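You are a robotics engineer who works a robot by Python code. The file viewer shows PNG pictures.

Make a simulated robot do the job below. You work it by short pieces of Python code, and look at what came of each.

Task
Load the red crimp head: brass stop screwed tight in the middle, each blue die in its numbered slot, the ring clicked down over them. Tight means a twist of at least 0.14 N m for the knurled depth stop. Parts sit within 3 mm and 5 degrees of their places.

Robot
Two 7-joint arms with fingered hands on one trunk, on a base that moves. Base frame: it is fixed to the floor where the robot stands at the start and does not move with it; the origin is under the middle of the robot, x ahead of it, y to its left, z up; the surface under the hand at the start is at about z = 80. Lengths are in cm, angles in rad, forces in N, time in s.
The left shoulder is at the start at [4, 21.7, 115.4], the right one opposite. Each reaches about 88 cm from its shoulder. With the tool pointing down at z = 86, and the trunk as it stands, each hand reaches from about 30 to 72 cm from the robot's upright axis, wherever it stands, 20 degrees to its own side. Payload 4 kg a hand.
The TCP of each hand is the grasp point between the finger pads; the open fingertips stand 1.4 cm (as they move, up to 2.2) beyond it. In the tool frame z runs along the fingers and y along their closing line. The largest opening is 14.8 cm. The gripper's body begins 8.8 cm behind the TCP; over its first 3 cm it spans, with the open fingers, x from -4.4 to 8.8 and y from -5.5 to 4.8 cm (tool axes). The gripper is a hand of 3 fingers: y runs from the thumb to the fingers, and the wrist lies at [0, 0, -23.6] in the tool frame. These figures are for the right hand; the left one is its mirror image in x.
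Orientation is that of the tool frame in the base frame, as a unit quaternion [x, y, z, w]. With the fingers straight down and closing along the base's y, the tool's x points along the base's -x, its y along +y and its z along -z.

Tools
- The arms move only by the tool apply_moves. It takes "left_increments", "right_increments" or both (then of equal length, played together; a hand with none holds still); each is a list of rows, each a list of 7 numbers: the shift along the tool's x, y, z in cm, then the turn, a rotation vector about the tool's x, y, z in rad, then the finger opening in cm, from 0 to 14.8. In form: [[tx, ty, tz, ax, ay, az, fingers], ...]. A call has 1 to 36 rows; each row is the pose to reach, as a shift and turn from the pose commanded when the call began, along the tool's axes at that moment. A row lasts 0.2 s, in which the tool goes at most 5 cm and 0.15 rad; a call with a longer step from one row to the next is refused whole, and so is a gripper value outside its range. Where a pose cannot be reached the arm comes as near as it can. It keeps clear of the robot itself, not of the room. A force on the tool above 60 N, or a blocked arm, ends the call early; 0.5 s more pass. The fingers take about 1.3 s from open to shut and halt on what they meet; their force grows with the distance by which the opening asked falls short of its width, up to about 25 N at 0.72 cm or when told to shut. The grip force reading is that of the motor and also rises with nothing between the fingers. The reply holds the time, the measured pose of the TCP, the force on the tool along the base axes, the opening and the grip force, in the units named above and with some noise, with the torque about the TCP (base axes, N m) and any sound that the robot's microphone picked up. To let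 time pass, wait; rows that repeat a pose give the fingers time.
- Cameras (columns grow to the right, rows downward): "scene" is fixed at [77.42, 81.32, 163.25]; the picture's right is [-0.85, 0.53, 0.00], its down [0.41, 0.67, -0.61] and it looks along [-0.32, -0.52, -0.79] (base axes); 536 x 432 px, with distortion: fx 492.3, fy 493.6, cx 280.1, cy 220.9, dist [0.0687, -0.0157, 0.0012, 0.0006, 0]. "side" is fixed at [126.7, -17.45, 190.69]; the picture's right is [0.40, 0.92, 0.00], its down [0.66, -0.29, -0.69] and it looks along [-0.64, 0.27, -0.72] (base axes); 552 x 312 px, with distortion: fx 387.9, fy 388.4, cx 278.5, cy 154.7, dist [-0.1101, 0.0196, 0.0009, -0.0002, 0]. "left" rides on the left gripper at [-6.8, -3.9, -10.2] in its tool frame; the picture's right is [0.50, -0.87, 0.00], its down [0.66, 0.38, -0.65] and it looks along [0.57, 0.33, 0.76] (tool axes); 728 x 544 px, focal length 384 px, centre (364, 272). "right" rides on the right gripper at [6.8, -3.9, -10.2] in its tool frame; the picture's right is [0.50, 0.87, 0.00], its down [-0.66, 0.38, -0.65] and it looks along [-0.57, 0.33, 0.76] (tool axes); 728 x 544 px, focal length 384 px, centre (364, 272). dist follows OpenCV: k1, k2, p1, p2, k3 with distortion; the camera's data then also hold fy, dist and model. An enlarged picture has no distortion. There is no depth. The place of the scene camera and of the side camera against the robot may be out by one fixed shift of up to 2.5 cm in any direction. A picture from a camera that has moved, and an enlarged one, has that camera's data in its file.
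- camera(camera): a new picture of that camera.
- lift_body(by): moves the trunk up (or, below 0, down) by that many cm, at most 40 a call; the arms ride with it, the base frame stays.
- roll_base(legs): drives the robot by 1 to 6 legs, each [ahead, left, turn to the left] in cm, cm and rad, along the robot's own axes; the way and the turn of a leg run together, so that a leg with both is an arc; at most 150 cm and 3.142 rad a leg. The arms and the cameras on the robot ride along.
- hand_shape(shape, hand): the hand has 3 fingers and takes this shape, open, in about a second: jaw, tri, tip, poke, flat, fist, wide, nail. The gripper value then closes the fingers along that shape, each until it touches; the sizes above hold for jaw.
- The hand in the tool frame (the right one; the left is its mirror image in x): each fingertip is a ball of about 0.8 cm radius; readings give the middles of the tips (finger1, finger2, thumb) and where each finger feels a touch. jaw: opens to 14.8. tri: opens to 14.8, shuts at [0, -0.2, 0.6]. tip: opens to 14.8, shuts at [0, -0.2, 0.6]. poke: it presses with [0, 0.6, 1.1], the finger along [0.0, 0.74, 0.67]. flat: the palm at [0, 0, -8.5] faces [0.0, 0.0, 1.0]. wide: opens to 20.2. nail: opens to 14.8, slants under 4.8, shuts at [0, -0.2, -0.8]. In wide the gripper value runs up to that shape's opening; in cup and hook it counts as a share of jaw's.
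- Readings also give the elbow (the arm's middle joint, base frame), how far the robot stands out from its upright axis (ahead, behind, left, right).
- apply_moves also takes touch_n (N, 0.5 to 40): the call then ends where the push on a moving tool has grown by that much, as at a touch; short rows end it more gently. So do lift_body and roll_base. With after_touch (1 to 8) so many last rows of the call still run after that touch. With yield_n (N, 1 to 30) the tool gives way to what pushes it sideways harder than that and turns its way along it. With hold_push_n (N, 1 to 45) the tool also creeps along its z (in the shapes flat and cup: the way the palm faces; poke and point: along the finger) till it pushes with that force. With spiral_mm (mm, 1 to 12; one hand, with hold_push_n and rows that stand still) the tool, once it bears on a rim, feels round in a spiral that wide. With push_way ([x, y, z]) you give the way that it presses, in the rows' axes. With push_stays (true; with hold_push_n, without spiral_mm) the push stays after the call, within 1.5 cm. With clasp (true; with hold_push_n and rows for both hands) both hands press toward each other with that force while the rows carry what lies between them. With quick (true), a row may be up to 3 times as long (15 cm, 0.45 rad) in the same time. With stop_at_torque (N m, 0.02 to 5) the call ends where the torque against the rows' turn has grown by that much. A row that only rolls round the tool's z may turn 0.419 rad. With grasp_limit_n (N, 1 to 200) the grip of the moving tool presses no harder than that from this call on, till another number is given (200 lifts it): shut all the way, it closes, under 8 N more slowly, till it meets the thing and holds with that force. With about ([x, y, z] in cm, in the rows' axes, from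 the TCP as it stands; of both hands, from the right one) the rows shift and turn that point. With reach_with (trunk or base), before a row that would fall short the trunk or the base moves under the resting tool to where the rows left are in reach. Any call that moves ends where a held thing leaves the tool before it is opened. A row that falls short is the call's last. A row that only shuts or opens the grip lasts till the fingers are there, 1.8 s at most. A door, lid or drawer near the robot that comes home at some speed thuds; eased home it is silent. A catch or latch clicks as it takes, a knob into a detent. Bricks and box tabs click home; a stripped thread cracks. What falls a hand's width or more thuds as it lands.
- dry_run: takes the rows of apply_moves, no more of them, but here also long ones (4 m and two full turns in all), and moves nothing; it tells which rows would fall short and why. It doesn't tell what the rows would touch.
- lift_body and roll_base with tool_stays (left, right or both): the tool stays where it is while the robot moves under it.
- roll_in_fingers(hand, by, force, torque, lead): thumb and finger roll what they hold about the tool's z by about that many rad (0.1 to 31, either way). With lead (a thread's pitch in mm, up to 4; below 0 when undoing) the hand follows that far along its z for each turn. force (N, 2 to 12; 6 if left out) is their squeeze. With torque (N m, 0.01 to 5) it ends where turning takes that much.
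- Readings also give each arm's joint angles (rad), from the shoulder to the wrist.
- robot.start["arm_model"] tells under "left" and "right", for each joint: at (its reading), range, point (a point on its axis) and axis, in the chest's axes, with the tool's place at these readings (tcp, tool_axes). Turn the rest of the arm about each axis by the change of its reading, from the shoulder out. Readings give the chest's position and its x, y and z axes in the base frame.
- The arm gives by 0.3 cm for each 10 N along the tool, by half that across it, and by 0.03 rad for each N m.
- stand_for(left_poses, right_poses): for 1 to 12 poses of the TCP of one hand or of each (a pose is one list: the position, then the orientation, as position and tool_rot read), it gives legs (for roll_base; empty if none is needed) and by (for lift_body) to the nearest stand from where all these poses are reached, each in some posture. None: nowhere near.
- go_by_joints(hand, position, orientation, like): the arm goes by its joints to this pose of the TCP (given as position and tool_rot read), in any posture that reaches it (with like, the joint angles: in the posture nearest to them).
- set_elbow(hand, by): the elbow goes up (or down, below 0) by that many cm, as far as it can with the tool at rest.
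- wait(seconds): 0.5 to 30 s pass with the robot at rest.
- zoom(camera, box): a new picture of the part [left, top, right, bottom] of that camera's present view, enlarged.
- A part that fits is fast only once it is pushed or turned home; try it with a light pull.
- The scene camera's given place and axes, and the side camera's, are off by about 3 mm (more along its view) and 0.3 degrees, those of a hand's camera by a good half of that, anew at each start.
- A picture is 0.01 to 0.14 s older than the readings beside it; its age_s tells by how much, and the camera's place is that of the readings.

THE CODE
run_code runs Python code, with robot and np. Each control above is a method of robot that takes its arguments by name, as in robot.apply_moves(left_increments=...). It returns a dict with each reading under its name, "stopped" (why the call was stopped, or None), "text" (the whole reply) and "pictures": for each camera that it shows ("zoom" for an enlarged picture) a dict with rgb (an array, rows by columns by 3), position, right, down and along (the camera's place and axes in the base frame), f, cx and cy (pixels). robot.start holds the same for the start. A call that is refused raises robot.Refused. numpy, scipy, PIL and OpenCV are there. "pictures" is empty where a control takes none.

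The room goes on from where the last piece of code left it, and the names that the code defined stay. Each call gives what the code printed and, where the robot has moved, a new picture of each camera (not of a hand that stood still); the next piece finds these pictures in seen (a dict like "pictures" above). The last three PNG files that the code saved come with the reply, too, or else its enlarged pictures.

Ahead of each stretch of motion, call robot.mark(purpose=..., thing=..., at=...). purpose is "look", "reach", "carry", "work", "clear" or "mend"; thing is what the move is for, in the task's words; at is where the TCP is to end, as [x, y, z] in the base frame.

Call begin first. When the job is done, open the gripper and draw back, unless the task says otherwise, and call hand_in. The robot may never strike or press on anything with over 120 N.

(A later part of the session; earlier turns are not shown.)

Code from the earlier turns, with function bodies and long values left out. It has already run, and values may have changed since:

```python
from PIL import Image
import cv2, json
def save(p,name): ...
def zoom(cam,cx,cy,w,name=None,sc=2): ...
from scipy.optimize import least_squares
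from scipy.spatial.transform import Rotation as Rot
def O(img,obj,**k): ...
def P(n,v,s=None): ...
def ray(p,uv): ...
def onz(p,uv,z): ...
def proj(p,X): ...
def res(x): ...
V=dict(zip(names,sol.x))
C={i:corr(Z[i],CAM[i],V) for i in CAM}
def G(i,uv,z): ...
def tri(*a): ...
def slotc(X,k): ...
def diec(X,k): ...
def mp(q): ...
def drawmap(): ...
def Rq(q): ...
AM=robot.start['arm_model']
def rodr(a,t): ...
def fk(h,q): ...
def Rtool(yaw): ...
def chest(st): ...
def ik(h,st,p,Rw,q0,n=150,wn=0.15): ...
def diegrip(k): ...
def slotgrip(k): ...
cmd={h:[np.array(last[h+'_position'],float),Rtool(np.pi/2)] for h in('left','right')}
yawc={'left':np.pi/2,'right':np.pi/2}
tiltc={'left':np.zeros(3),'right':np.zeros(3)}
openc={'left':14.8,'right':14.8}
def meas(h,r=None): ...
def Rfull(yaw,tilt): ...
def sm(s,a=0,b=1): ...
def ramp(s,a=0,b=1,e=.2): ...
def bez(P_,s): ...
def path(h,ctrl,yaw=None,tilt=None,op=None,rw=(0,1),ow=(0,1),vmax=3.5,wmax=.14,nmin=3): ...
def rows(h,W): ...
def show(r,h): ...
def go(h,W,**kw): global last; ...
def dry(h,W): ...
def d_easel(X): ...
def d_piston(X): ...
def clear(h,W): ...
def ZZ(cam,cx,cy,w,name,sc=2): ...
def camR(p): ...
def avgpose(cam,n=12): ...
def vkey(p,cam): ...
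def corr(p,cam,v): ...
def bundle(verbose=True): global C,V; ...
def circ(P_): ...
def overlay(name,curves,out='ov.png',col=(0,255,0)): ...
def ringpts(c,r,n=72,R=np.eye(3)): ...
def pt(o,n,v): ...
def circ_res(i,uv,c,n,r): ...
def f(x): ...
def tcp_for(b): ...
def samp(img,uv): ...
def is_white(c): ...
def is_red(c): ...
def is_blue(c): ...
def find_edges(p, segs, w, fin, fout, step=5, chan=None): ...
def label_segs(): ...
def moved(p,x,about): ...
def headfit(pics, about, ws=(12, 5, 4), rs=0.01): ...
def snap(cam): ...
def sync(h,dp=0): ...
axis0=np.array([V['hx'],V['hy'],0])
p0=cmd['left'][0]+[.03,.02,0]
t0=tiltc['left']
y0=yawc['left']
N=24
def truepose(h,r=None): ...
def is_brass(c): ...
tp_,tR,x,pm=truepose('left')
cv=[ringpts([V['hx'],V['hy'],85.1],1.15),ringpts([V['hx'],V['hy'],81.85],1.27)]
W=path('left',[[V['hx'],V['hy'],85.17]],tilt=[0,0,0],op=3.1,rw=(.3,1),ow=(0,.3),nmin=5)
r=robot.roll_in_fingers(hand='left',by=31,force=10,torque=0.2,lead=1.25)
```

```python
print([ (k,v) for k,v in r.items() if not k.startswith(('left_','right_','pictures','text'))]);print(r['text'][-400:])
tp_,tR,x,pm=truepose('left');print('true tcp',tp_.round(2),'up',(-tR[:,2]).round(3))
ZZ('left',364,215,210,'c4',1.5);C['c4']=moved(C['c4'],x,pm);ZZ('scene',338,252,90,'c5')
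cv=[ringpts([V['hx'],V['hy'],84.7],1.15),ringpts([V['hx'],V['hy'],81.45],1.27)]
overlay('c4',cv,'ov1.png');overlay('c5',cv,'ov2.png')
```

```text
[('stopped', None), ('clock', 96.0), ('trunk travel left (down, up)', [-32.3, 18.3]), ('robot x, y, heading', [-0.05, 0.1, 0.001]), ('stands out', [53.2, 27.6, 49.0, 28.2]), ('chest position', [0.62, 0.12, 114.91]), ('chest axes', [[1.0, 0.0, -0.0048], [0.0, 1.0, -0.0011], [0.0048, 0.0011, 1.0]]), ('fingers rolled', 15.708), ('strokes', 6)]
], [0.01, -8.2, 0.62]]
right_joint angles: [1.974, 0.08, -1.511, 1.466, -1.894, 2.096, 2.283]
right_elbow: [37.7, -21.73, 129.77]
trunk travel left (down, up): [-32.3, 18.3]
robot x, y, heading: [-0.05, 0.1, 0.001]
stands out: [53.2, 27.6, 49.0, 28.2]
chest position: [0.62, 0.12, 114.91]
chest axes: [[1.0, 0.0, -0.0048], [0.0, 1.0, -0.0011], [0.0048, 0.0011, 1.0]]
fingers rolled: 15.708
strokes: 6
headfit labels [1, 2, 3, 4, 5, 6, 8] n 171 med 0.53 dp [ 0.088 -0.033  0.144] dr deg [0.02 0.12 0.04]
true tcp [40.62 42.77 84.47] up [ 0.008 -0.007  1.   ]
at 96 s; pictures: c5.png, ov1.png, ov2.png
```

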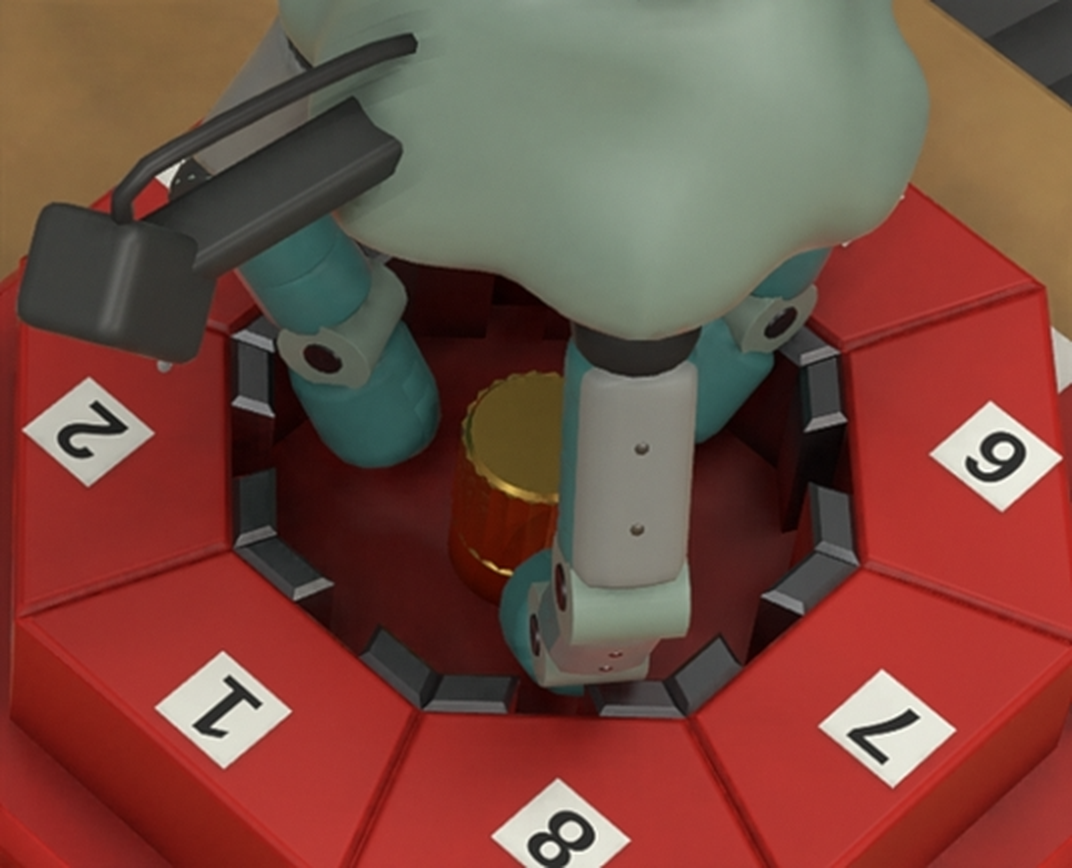

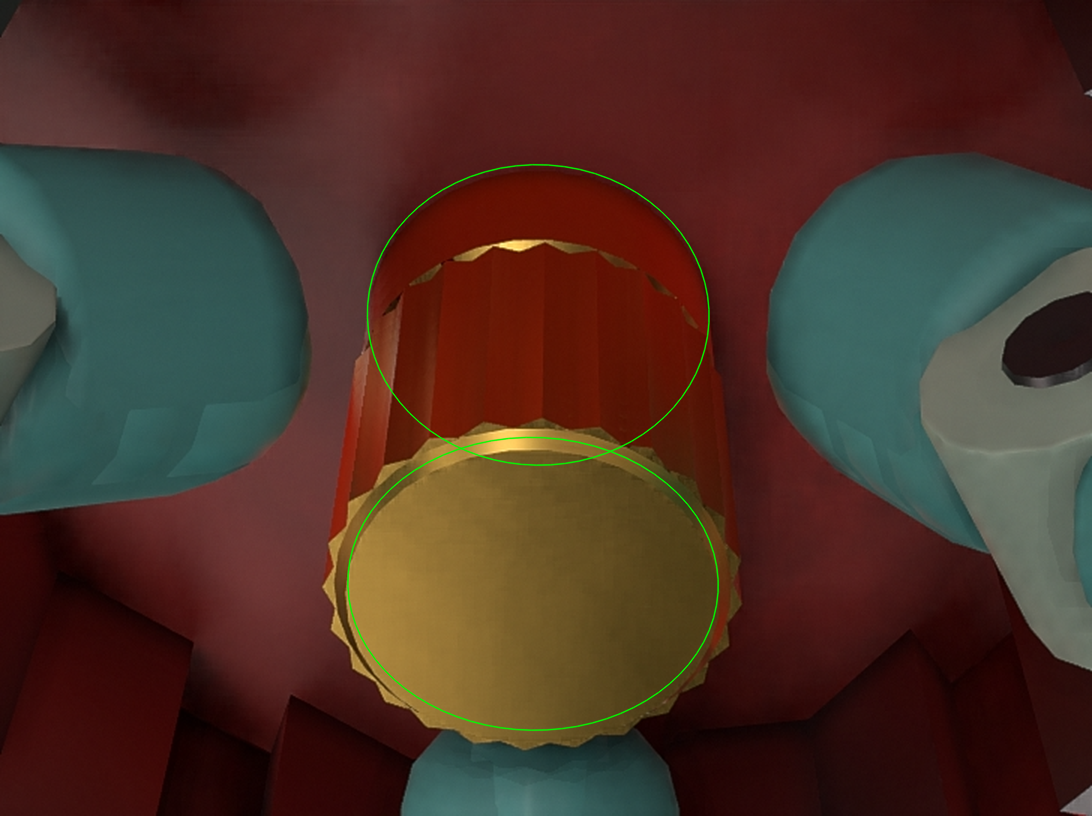

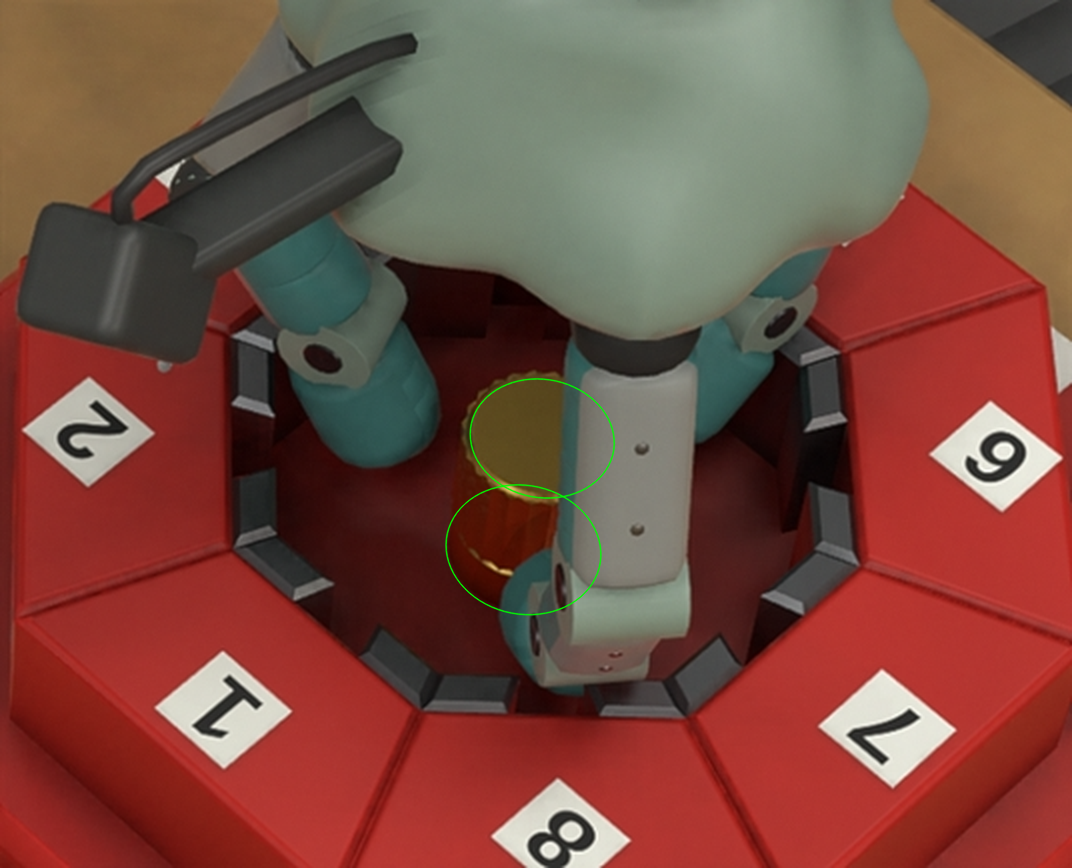

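```python
def resync(h):
    p,R=meas(h);yw=np.arctan2(R[1,1],R[0,1]);yawc[h]+= (yw-yawc[h]+np.pi)%(2*np.pi)-np.pi
    tiltc[h]=Rot.from_matrix(R@Rtool(yawc[h]).T).as_rotvec();cmd[h]=[p,R]
resync('left');openc['left']=3.3
r=go('left',[(cmd['left'][0]+[-.02,.02,.18],yawc['left'],tiltc['left'],3.3),(cmd['left'][0]+[-.04,.03,.35],yawc['left'],tiltc['left'],3.3)])
r=robot.roll_in_fingers(hand='left',by=20,force=10,torque=0.2,lead=1.25);last=r;show(r,'left')
```

```text
t 96.7 stop: None | pos [40.56 43.05 84.74] d [0.07 0.22 0.06] rot err [ 0.  0. -0.] F [-0.7, -0.3, 0.6] T [-0.01, -0.01, 0.02] w 3.2 gf 0.0
   tips [[-2.08, 1.2, 0.69], [2.18, 1.25, 0.56], [0.01, -2.38, 0.66]] q [1.991, -0.033, 2.327, 1.925, 1.091, 0.885, -2.841] elbow [37.96, 22.81, 128.33]
   > left joints allow a turn about the tool's z of: [0.349, -3.316]
t 121.4 stop: the twist at the wrist rose to the torque asked for | pos [40.51 42.77 84.73] d [ 0.02 -0.06  0.05] rot err [  0.22  -0.3  123.44] F [-0.3, 0.5, -0.2] T [0.0, -0.01, -0.01] w 2.72 gf 0.1
   tips [[-1.71, 1.35, 0.55], [2.01, 0.76, 0.56], [0.0, -2.08, 0.66]] q [2.11, 0.096, 2.489, 1.929, 0.965, 0.654, -0.513] elbow [36.42, 27.05, 131.26]
   > left_touch: [-, -, [0.11, -1.42, 0.59]]
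   > fingers rolled: 0.559
   > strokes: 2
   > stopped: the twist at the wrist rose to the torque asked for
at 121 s; pictures: scene, left, side
```

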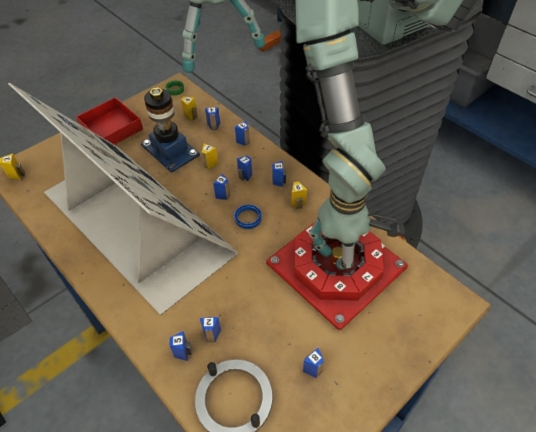

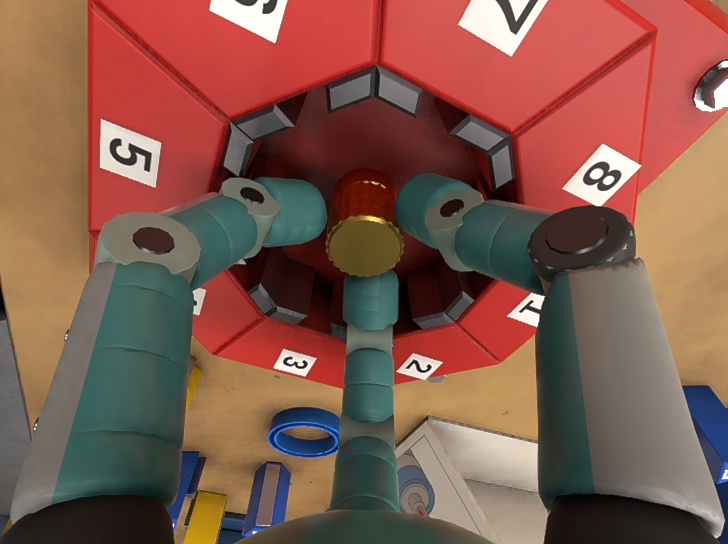

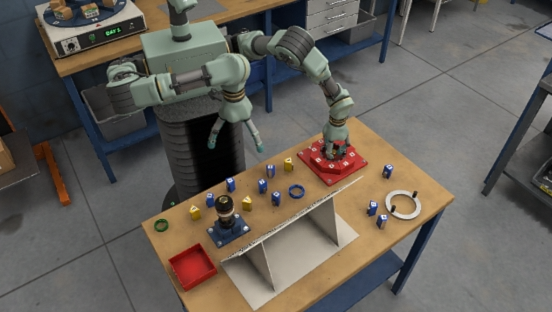

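```python
ax_=np.array([V['hx'],V['hy']])
for z in(81.2,81.35,81.5,81.65):
    print(z,'stud base r',np.linalg.norm(G('c1',(592,68),z)[:2]-ax_).round(3),np.linalg.norm(G('h1',(525,537),z)[:2]-ax_).round(3),np.linalg.norm(G('h2',(552,333),z)[:2]-ax_).round(3),
      'lip foot',slotc(G('h1',(486,302),z),4),slotc(G('c2',(385,150),z),5),slotc(G('c1',(128,20),z),4))
print('stud width',np.linalg.norm(G('c1',(544,150),82.2)-G('c1',(634,152),82.2)))
tp_,tR,x,pm=truepose('left');print('true tcp',tp_.round(2),'up',(-tR[:,2]).round(3))
ZZ('left',364,215,210,'c4',1.5);C['c4']=moved(C['c4'],x,pm);ZZ('scene',338,256,60,'c5');ZZ('side',332,152,50,'c6')
cv=[ringpts([V['hx'],V['hy'],84.8],1.15),ringpts([V['hx'],V['hy'],81.6],1.25)]
overlay('c4',cv,'ov1.png')
```

```text
81.2 stud base r 0.311 0.291 0.292 lip foot [4.42 0.44 1.04] [4.23 0.55 1.04] [4.3  0.59 1.04]
81.35 stud base r 0.375 0.386 0.43 lip foot [4.31 0.46 1.19] [4.25 0.51 1.19] [4.28 0.52 1.19]
81.5 stud base r 0.439 0.483 0.572 lip foot [4.21 0.47 1.34] [4.27 0.47 1.34] [4.26 0.45 1.34]
81.65 stud base r 0.503 0.581 0.716 lip foot [4.1  0.49 1.49] [4.29 0.43 1.49] [4.24 0.38 1.49]
stud width 0.8066619801573499
headfit labels [1, 2, 3, 4, 5, 6, 7, 8] n 188 med 0.44 dp [ 0.01   0.009 -0.023] dr deg [-0.13 -0.02  0.06]
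true tcp [40.52 42.78 84.71] up [0.002 0.006 1.   ]
at 121 s; pictures: c5.png, c6.png, ov1.png
```

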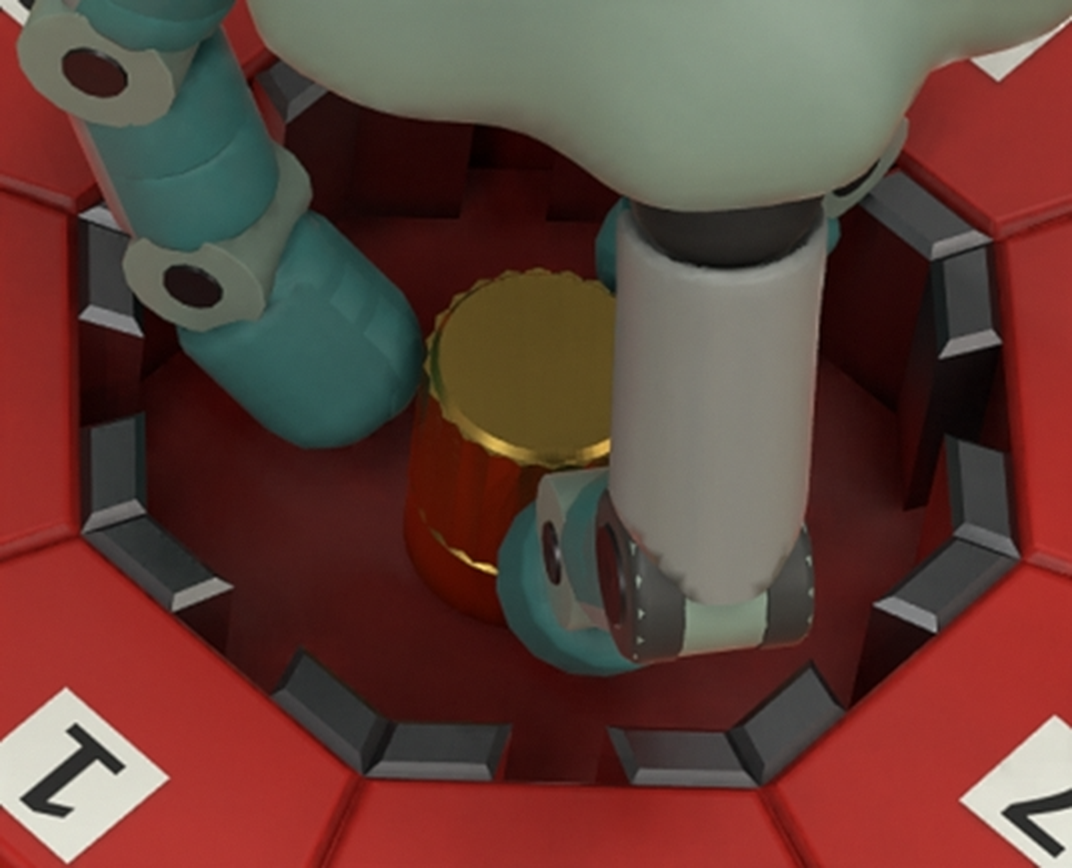

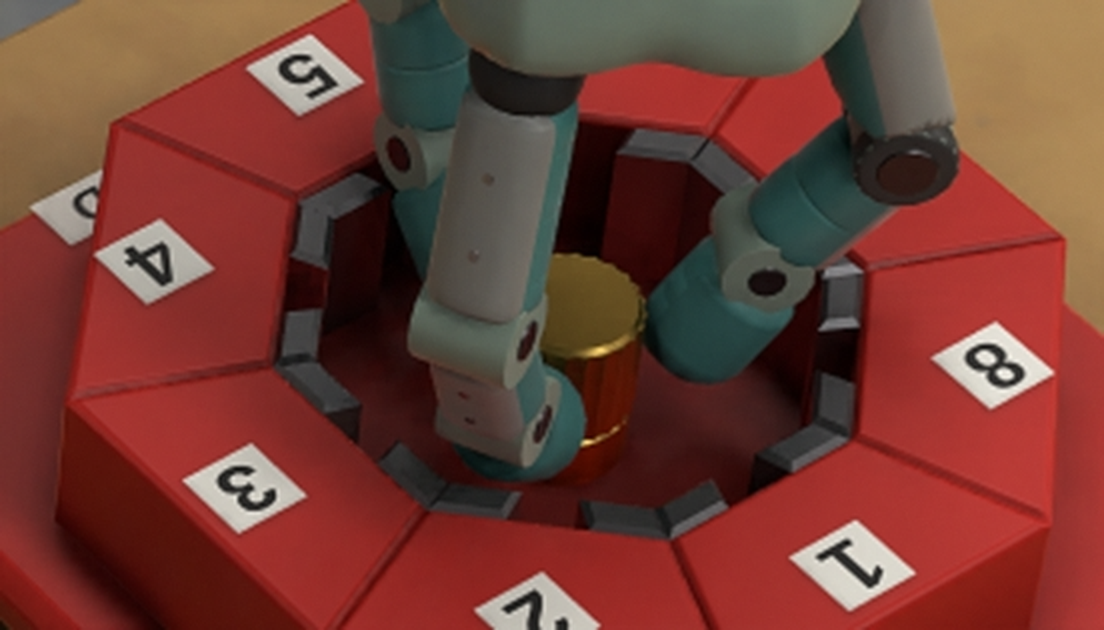

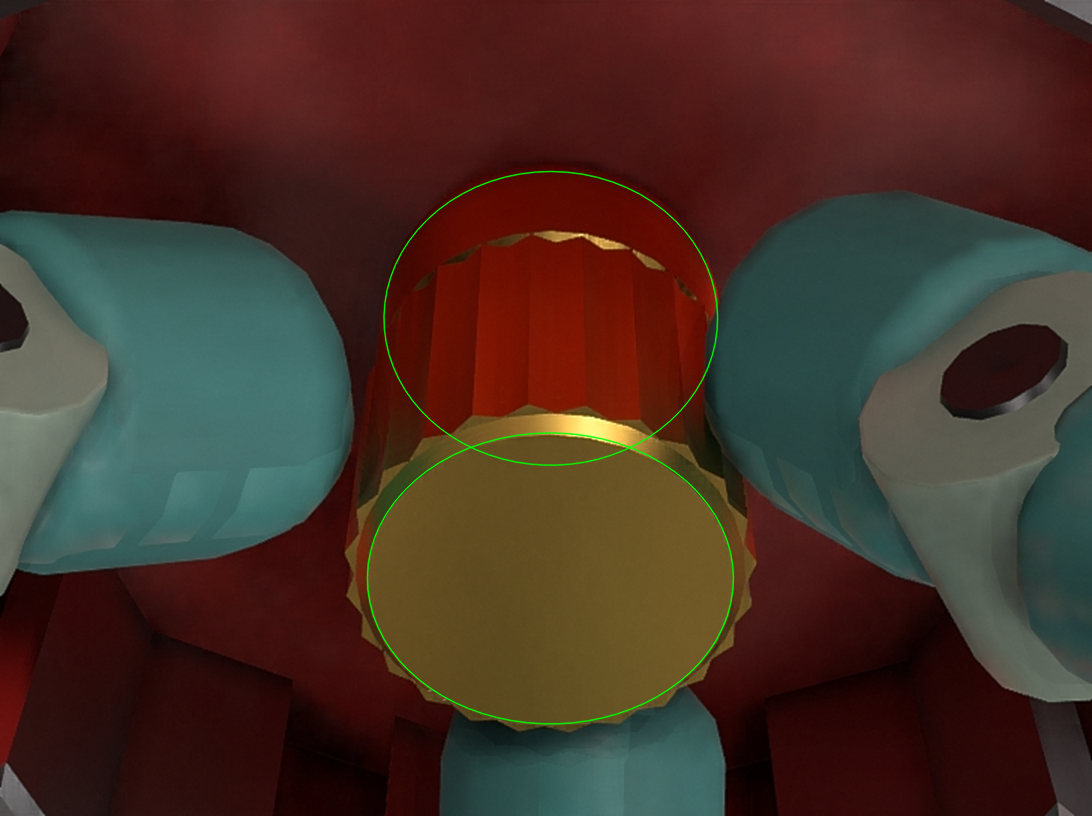

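```python
qR=np.array(last['right_joint angles']);rgR=np.array(AM['right']['range'])
def evalstand(h,st,tg,q0,pr=False):
    rg=np.array(AM[h]['range']);worst=9
    for n,p in tg.items():
        q,e,pp=ik(h,st,p,Rtool(np.pi/2),q0,n=60,wn=.3);m=min((q[:6]-rg[:6,0]).min(),(rg[:6,1]-q[:6]).min())-e
        worst=min(worst,m)
        if pr:print('  ',n,q.round(2),round(e,2),'elbow',pp[3].round(0))
    return worst
tg={f'd{k}':diegrip(k)[0] for k in(4,6,1)};tg.update({f's{k}':slotgrip(k)[0]+[0,0,1.5] for k in(7,1,4)});tg['s7h']=slotgrip(7)[0]+[0,0,8]
for hd in(.3,.45,.6):
    for y in(8,13,18,23):
        x=min(0,(34.15-31-.204*y)/.979)
        print(hd,(round(x,1),y),round(evalstand('right',(x,y,hd,114.9),tg,qR),2),end=' | ')
    print()
evalstand('right',(-.5,18,.45,114.9),tg,qR,True)
```

```text
0.3 (0, 8) -11.37 | 0.3 (0, 13) 0.03 | 0.3 (-0.5, 18) 0.2 | 0.3 (-1.6, 23) 0.26 | 
0.45 (0, 8) 0.05 | 0.45 (0, 13) 0.12 | 0.45 (-0.5, 18) 0.16 | 0.45 (-1.6, 23) 0.14 | 
0.6 (0, 8) 0.03 | 0.6 (0, 13) 0.04 | 0.6 (-0.5, 18) 0.08 | 0.6 (-1.6, 23) 0.03 | 
   d4 [ 1.08  1.56 -1.33  2.35 -2.26  1.69  2.32] 0.0 elbow [ 32. -31. 114.]
   d6 [ 1.59  0.87 -1.81  1.95 -2.12  1.63  2.62] 0.0 elbow [ 47. -12. 115.]
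   d1 [ 1.6   0.75 -1.85  2.32 -2.22  1.64  3.12] 0.0 elbow [ 48.  -8. 115.]
   s7 [ 1.66 -0.01 -1.83  1.4  -1.9   1.59  2.93] 0.0 elbow [ 44.  19. 118.]
   s1 [ 1.66  0.07 -1.84  1.4  -1.9   1.59  2.84] 0.0 elbow [ 45.  16. 118.]
   s4 [ 1.69  0.13 -1.85  1.67 -1.93  1.55  3.07] 0.0 elbow [ 46.  14. 119.]
   s7h [ 1.79 -0.01 -1.8   1.4  -1.81  1.67  2.87] 0.0 elbow [ 43.  18. 122.]
at 121 s; pictures: none, as the robot has not moved
```

```python
resync('left');openc['left']=2.8
p0=cmd['left'][0]
robot.mark(purpose='clear',thing='brass stop',at=[float(p0[0]),float(p0[1]),100.])
W=[(p0,yawc['left'],tiltc['left'],3.3)]
openc['left']=3.3
W+=path('left',[p0+[0,0,15.3]],tilt=[0,0,0],vmax=3)
r=go('left',W)
ZZ('scene',338,256,60,'c5');ZZ('side',332,154,50,'c6')
cv=[ringpts([V['hx'],V['hy'],84.81],1.15),ringpts([V['hx'],V['hy'],81.39],1.25)]
overlay('c5',cv,'ov1.png');overlay('c6',cv,'ov2.png');ZZ('left',385,90,130,'c7',1.5)
```

```text
t 123.9 stop: None | pos [40.33 42.69 99.9 ] d [-0.18 -0.08 -0.13] rot err [ 0.29 -0.29 -0.  ] F [-0.1, -1.3, 0.7] T [-0.02, -0.02, 0.01] w 3.38 gf 0.0
   tips [[-2.1, 1.24, 0.55], [2.18, 1.17, 0.58], [0.01, -2.38, 0.62]] q [2.297, -0.129, 2.171, 1.927, 0.632, 1.138, -0.517] elbow [32.45, 19.3, 137.88]
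   > left joints allow a turn about the tool's z of: [3.142, -4.712]
at 124 s; pictures: scene, left, side, ov1.png, ov2.png, c7.png
```

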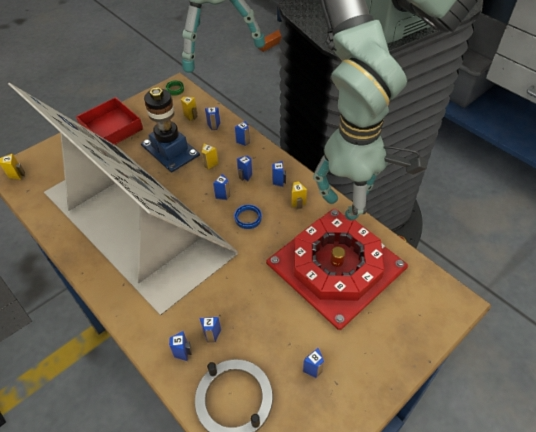

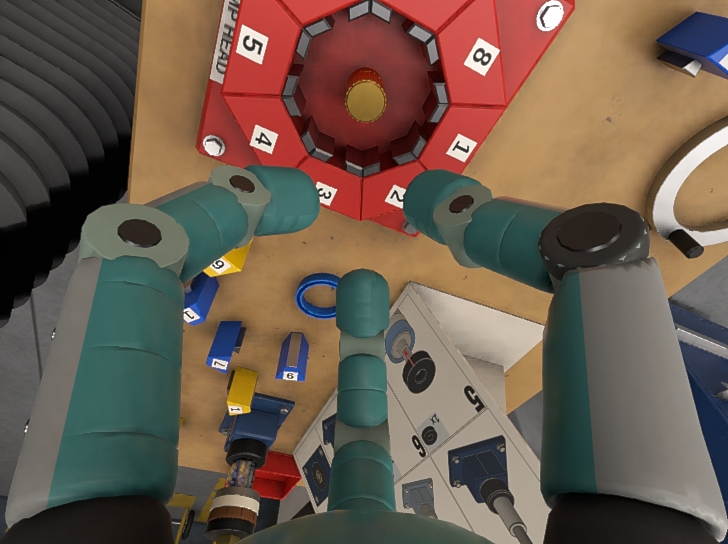

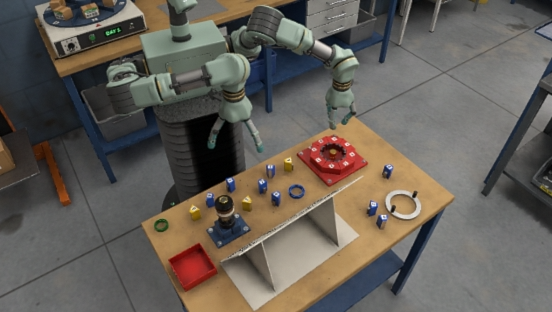

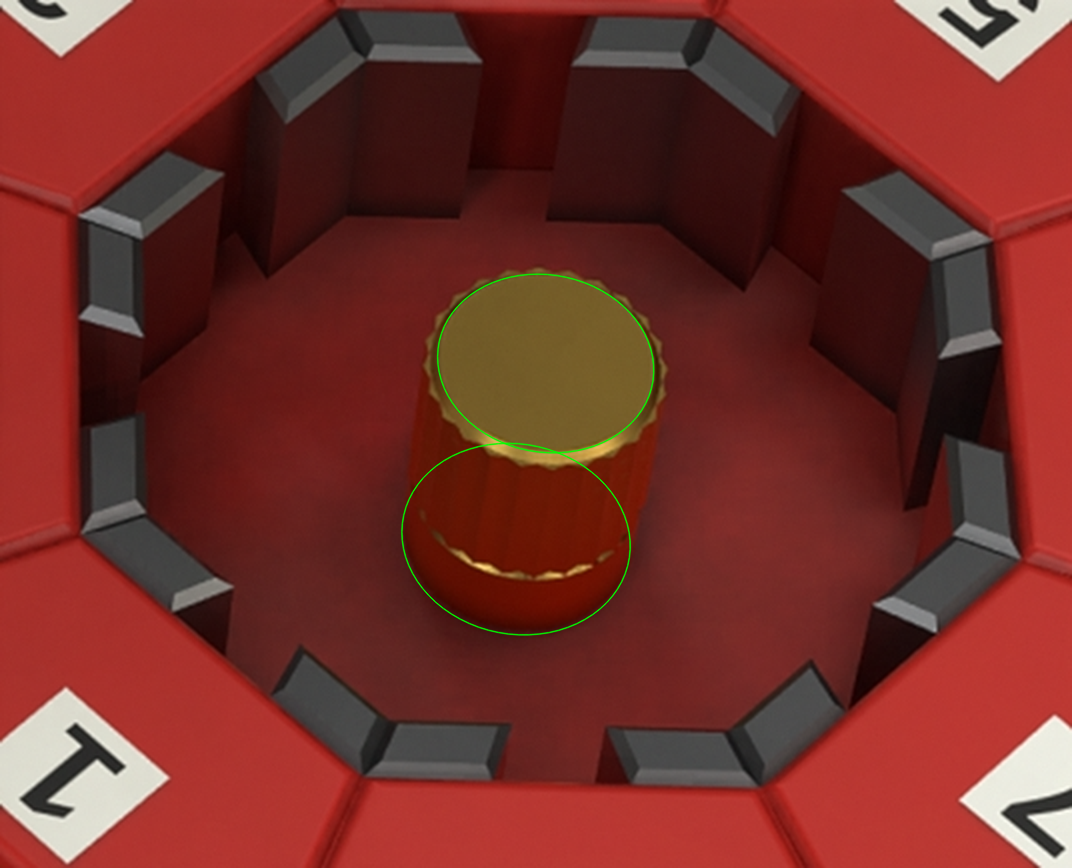

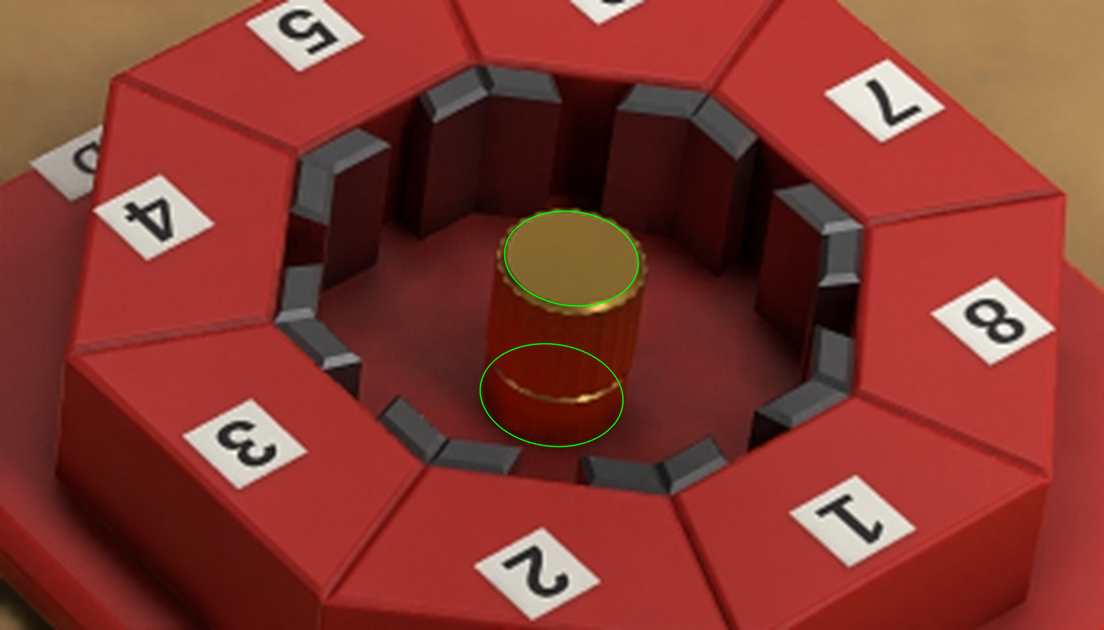

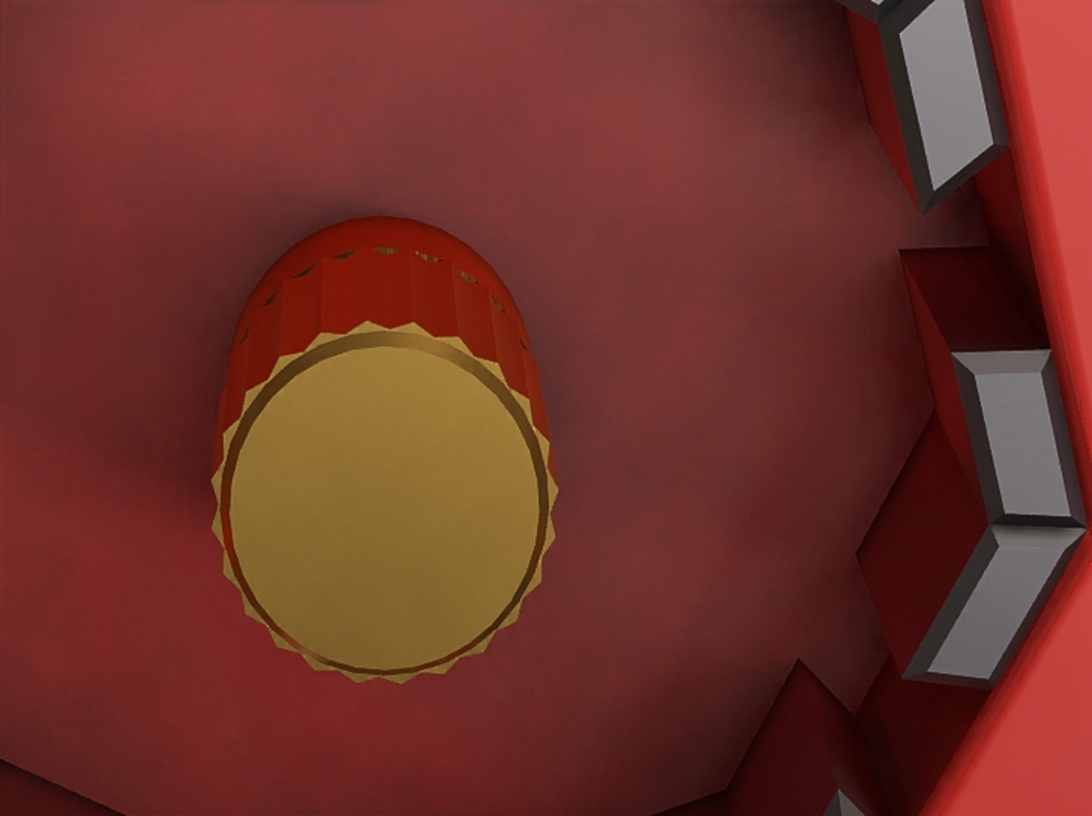

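```python
def leg_to(x,y,hd):
    x0,y0,h0=last['robot x, y, heading'];th=hd-h0;d=rodr([0,0,1],-h0)[:2,:2]@np.array([x-x0,y-y0])
    Vm=np.array([[np.sin(th),-(1-np.cos(th))],[1-np.cos(th),np.sin(th)]])/th
    a=np.linalg.solve(Vm,d);return [float(a[0]),float(a[1]),float(th)]
lg=leg_to(-1.2,21,.3);print(lg)
robot.mark(purpose='reach',thing='blue die 4',at=[float(v) for v in diegrip(4)[0]])
r=robot.roll_base(legs=[lg],tool_stays='right');last=r;resync('right');resync('left');show(r,'right');print(r['robot x, y, heading'],r['left_position'],r['chest position'])
```

```text
[2.004045379634767, 20.91399216969037, 0.299]
t 128.5 stop: None | pos [ 44.91   4.15 110.43] d [0. 0. 0.] rot err [0. 0. 0.] F [-0.4, 0.4, 1.1] T [-0.01, 0.01, -0.01] w 14.79 gf 0.1
   tips [[7.11, 4.09, 0.58], [-7.19, 4.1, 0.64], [0.01, -8.2, 0.62]] q [2.124, 0.99, -1.632, 1.998, -1.939, 2.26, 2.11] elbow [35.67, -21.65, 126.43]
[-0.72, 20.56, 0.288] [25.63, 72.8, 99.83] [-0.56, 20.52, 114.69]
at 128 s; pictures: scene, right, left, side
```

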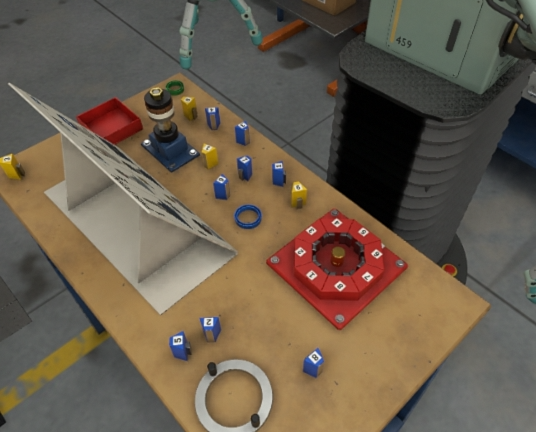

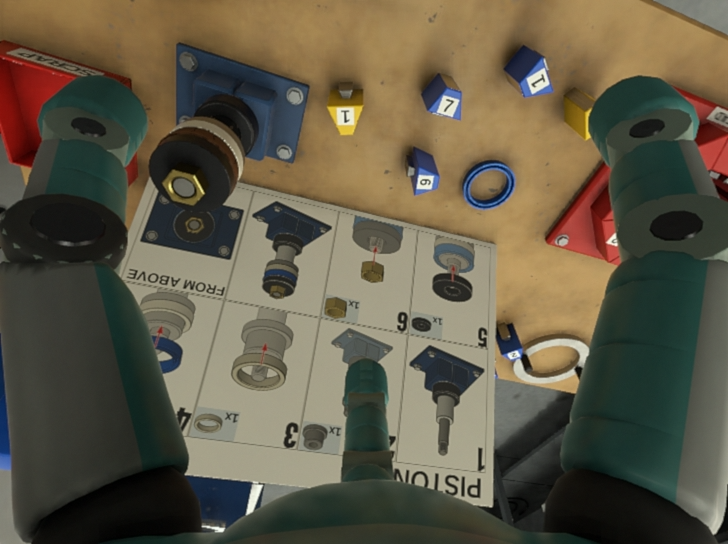

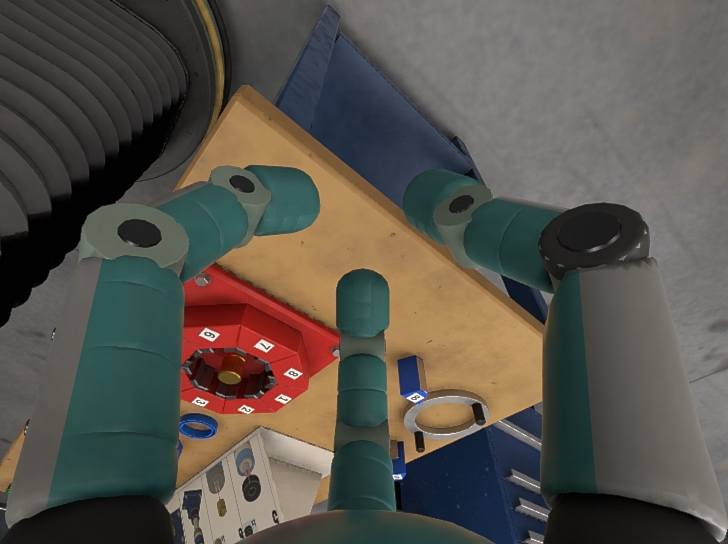

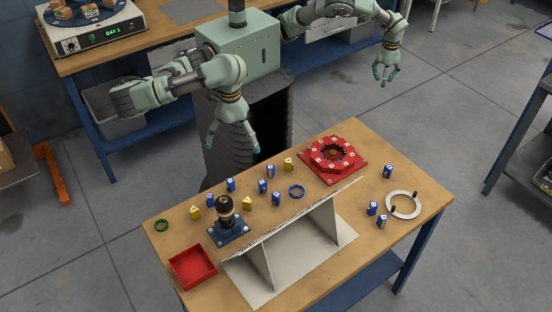

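```python
for z in(V['z0']+5.0,V['z0']+5.08):
    print([diec(G('a2',uv,z),5) for uv in[(548,557),(762,589),(675,722),(469,693)]])
    print([diec(G('e5',uv,z),5) for uv in[(539,311),(538,412),(430,423),(431,323)]])
    print([diec(G('d6',uv,z),7) for uv in[(384,320),(456,343),(424,421),(354,400)]])
    print([diec(G('g1',uv,z),2) for uv in[(528,436),(624,432),(621,518),(526,522)]])
```

```text
[array([ 0.22, -0.69,  5.  ]), array([0.24, 0.83, 5.  ]), array([1.75, 0.84, 5.  ]), array([ 1.75, -0.69,  5.  ])]
[array([ 0.15, -0.81,  5.  ]), array([0.17, 0.71, 5.  ]), array([1.66, 0.7 , 5.  ]), array([ 1.66, -0.81,  5.  ])]
[array([1.63, 0.73, 5.  ]), array([ 1.61, -0.76,  5.  ]), array([ 0.09, -0.75,  5.  ]), array([0.09, 0.73, 5.  ])]
[array([ 0.08, -0.79,  5.  ]), array([0.08, 0.75, 5.  ]), array([1.59, 0.75, 5.  ]), array([ 1.59, -0.75,  5.  ])]
[array([ 0.14, -0.74,  5.08]), array([0.16, 0.77, 5.08]), array([1.66, 0.78, 5.08]), array([ 1.65, -0.74,  5.08])]
[array([ 0.14, -0.77,  5.08]), array([0.15, 0.75, 5.08]), array([1.65, 0.73, 5.08]), array([ 1.65, -0.77,  5.08])]
[array([1.64, 0.75, 5.08]), array([ 1.63, -0.74,  5.08]), array([ 0.11, -0.73,  5.08]), array([0.11, 0.75, 5.08])]
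[array([ 0.12, -0.78,  5.08]), array([0.12, 0.76, 5.08]), array([1.63, 0.76, 5.08]), array([ 1.63, -0.74,  5.08])]
at 128 s; pictures: none, as the robot has not moved
```

```python
DD,WB,WF,HH=2.27,1.622,.682,5.0
FOOT=np.array([[0,WB],[DD,WF],[DD,-WF],[0,-WB]])
LAB=np.array([[.13,.75,5.09],[1.63,.75,5.09],[1.63,-.75,5.09],[.13,-.75,5.09]])
TEN=np.array([[0,.38],[-.69,.61],[-.69,-.61],[0,-.38]])
def diepose(k,v=None):
    v=v or V;return rodr([0,0,1],v[f't{k}']),np.array([v[f'x{k}'],v[f'y{k}'],v['z0']])
def slotpose(k,r=4.21):
    a=V['hyaw']-(k-1)*np.pi/4;return rodr([0,0,1],a+np.pi),np.array([V['hx']+r*np.cos(a),V['hy']+r*np.sin(a),81.49])
def die_sil(cam_local):
    b=np.c_[FOOT,np.zeros(4)];t=np.c_[FOOT,np.full(4,HH)];c=np.array([.95,0,2.5]);vis=[]
    for i in range(4):
        e=FOOT[(i+1)%4]-FOOT[i];n=np.array([-e[1],e[0],0]);n*=np.sign(n@(b[i]-c));vis.append(n@(cam_local-b[i])>0)
    S=[]
    for i in range(4):
        j=(i+1)%4
        if vis[i]:
            if i==3: S+=[(b[i],np.array([0,-.75,0]),c),(np.array([0,.75,0]),b[j],c)]
            else:S.append((b[i],b[j],c))
        else:S.append((t[i],t[j],c))
        if vis[i]!=vis[j]:S.append((b[j],t[j],c))
    return S
def is_finger(c):return (c[...,1]>1.25*c[...,0])&(c[...,1]>.8*c[...,2])&(c[...,1]>25)
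def not_blue(c):return (c[...,0]>.95*c[...,2])&(c[...,0]>.97*c[...,1])
def diefit(pics,pose,free=(0,1,2,5),ws=(14,6,4),prior=(.5,.5,.5,.08,.08,.15),out=None,quiet=False,lab_only_first=True):
    R0,t0=pose;g=np.array([1.09,0,4.5]);free=list(free);x=np.zeros(6)
    def P_(x):
        R=R0@Rot.from_rotvec(x[3:]).as_matrix();return R,t0+R0@(g+x[:3])-R@g
    for it,w in enumerate(ws):
        R,t=P_(x);D=[]
        for p in pics:
            sc=max(1,p['f']/((t-p['position'])@p['along'])/40)
            for S,fi,fo in(([(LAB[i],LAB[(i+1)%4],LAB.mean(0)) for i in range(4)],is_white,is_blue),(die_sil(R.T@(p['position']-t)),is_blue,not_blue)):
                e=find_edges(p,[tuple(R@a+t for a in s) for s in S],w*sc,fi,fo,step=4*sc)
                if e:D.append((p,np.array([S[j][0]+(S[j][1]-S[j][0])*s for j,s,u,n in e]),np.array([q[2] for q in e]),np.array([q[3] for q in e]),.5*sc*(1 if fi is is_white else 1.5)))
        if not D:print('no edges');return pose
        def f(y):
            xx=np.zeros(6);xx[free]=y;R,t=P_(xx)
            return np.concatenate([((proj(p,X@R.T+t)-U)*N).sum(1)/s for p,X,U,N,s in D]+[(xx/np.array(prior))[free]])
        s=least_squares(f,x[free],loss='cauchy' if it else 'soft_l1');x[free]=s.x
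    R,t=P_(x)
    if not quiet:print('diefit n',[len(d[1]) for d in D],'med',np.median(np.abs(s.fun)).round(2),'shift(f,l,z)',x[:3].round(3),'rot deg',np.degrees(x[3:]).round(2))
    if out:
        p=pics[0];k=1.5 if p['rgb'].shape[1]>600 else 2;im=cv2.resize(np.asarray(p['rgb']).astype(np.uint8),None,fx=k,fy=k,interpolation=cv2.INTER_CUBIC)
        drawdie(im,p,k,(R,t))
        for d in D:
            if d[0] is p:
                for u in d[2]:cv2.circle(im,(int(u[0]*k),int(u[1]*k)),2,(255,255,0),-1)
        Image.fromarray(im).save(out)
    return R,t
def drawdie(im,p,k,pose,col=(0,255,0)):
    R,t=pose
    def L(Q,cl=True):cv2.polylines(im,[((proj(p,np.array(Q)@R.T+t)*k-.5)*16).astype(np.int32)],cl,col,1,cv2.LINE_AA,4)
    L(np.c_[FOOT,np.zeros(4)]);L(np.c_[FOOT,np.full(4,HH)]);L(LAB);L(np.c_[TEN,np.zeros(4)],False);L(np.c_[TEN,np.full(4,2.9)],False)
    for q in FOOT:L([np.r_[q,0],np.r_[q,HH]],False)
def zoomat(cam,X,span,full=None):
    full=full or snap(cam);u=proj(full,X);w=span*full['f']/((np.array(X)-full['position'])@full['along'])
    if cam in('scene','side'):
        q=(u-[full['cx'],full['cy']])/full['f'];r2=q@q;d=full['dist'];u=q*(1+d[0]*r2+d[1]*r2*r2)*full['f']+[full['cx'],full['cy']]
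    return corr(zoom(cam,u[0],u[1],min(max(w,{'scene':90,'side':92}.get(cam,122)),500)),cam,V)
for k in(7,1,6):
    p=zoomat('right',diegrip(k)[0]-[0,0,2],9);diefit([p],diepose(k),free=(0,1,5),out=f'ov{k}.png' if k==7 else None)
for k in(4,3,7):
    ps_=[zoomat(c,diegrip(k)[0]-[0,0,2],9) for c in('scene','side')];diefit(ps_,diepose(k),out='ov4.png' if k==4 else None)
```

```text
diefit n [68, 75] med 0.61 shift(f,l,z) [-0.051 -0.082  0.   ] rot deg [ 0.    0.   -0.08]
diefit n [69, 98] med 0.52 shift(f,l,z) [-0.024  0.077  0.   ] rot deg [ 0.    0.   -0.03]
diefit n [62, 83] med 0.39 shift(f,l,z) [ 0.092 -0.07   0.   ] rot deg [ 0.    0.   -0.25]
diefit n [21, 82, 22, 43] med 0.46 shift(f,l,z) [-0.028 -0.013 -0.034] rot deg [0.   0.   0.01]
diefit n [22, 62, 22, 48] med 0.42 shift(f,l,z) [-0.025 -0.005 -0.018] rot deg [0.   0.   0.18]
diefit n [34, 79, 20, 40] med 0.37 shift(f,l,z) [ 0.013  0.021 -0.008] rot deg [ 0.   0.  -0.1]
at 128 s; pictures: ov7.png, ov4.png
```

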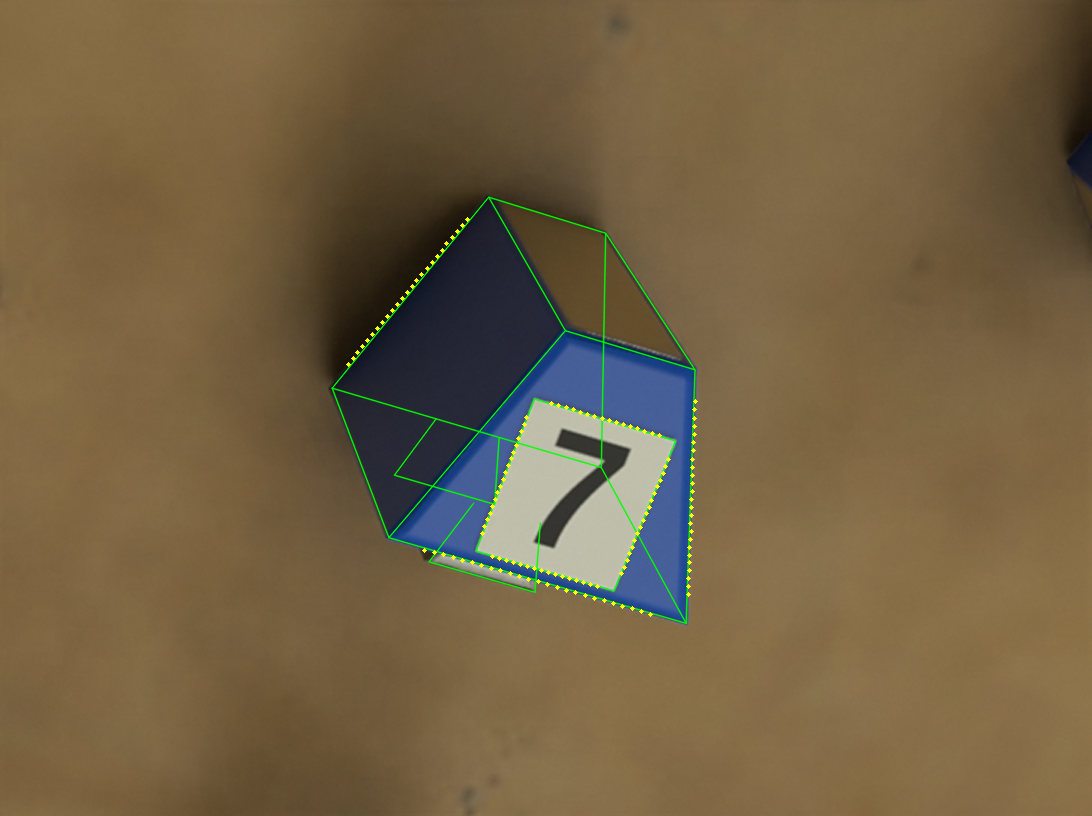

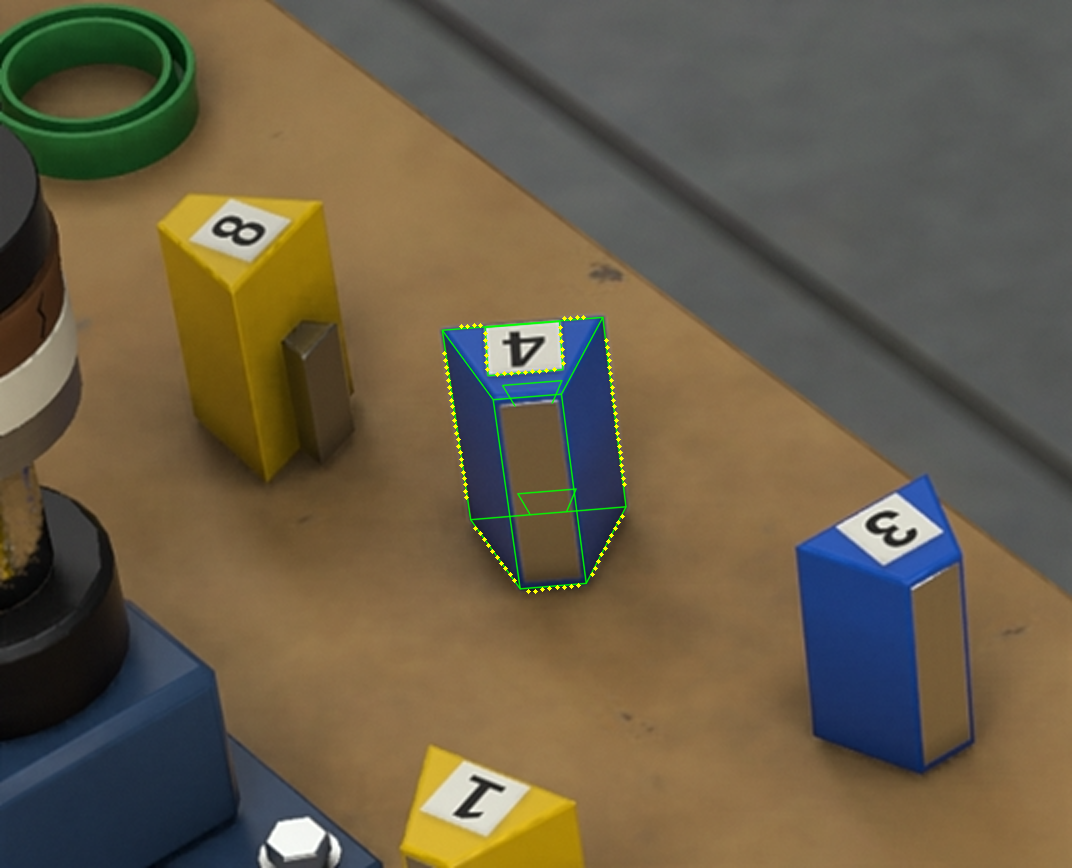

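```python
GZ=5.14  # TCP height over the die model's origin
def grip_of(pose):
    R,t=pose;return t+R@[1.09,0,GZ],np.arctan2(R[1,0],R[0,0])
def near(a,b):return b+(a-b+np.pi)%(2*np.pi)-np.pi
def checkdie(k,cams=('scene','side')):
    ps_=[zoomat(c,diegrip(k)[0]-[0,0,2],9) for c in cams];return diefit(ps_,diepose(k))
print(np.degrees(yawc['right']))
h='right';k=4;yoff=np.radians(120)
g,t=grip_of(diepose(k));yw=t+yoff
pre=g+[0,0,3.6]
W=path(h,[pre+[0,1,9],pre],yaw=yw,tilt=[0,0,0],op=3.7,rw=(0,.9),ow=(0,.8));clear(h,W+[(g,yw,np.zeros(3),3.7)])
robot.mark(purpose='reach',thing='blue die 4',at=[float(v) for v in g])
d=robot.dry_run(right_increments=rows(h,W+[(g,yw,np.zeros(3),3.7)]));print(d['text'][:300])
if 'every row is in reach' in d['text']:
    r=go(h,W)
    p=zoomat(h,g-[0,0,2],9);dp=diefit([p],diepose(k),out='ov1.png');checkdie(k)
```

```text
89.31245614624665
18 rows; clearances {('fing', 'piston'): (3.2, 12), ('palm', 'piston'): (4.8, 17)}
every row is in reach
right fingertips at the last pose, as now bent (base frame): [[39.2, -13.6, 84.8], [37.9, 0.5, 84.8], [50.8, -5.4, 84.8]]
t 132.4 stop: None | pos [42.65 -6.25 88.82] d [-0.09 -0.07 -0.08] rot err [-0.01  0.16 -0.07] F [0.7, 0.1, -0.3] T [0.03, 0.02, 0.01] w 3.73 gf 0.0
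   tips [[2.31, 1.33, 0.65], [-2.29, 1.37, 0.6], [-0.07, -2.53, 0.56]] q [1.862, 1.37, -1.986, 2.246, -2.138, 1.723, 0.531] elbow [28.69, -30.37, 116.61]
   > right joints allow a turn about the tool's z of: [2.443, -3.491]
diefit n [68, 48] med 0.12 shift(f,l,z) [-0.166 -0.42   0.133] rot deg [0.   0.   0.34]
diefit n [21, 82, 5, 35] med 0.45 shift(f,l,z) [-0.044 -0.01  -0.045] rot deg [0.  0.  0.3]
at 132 s; pictures: scene, right, side, ov1.png
```

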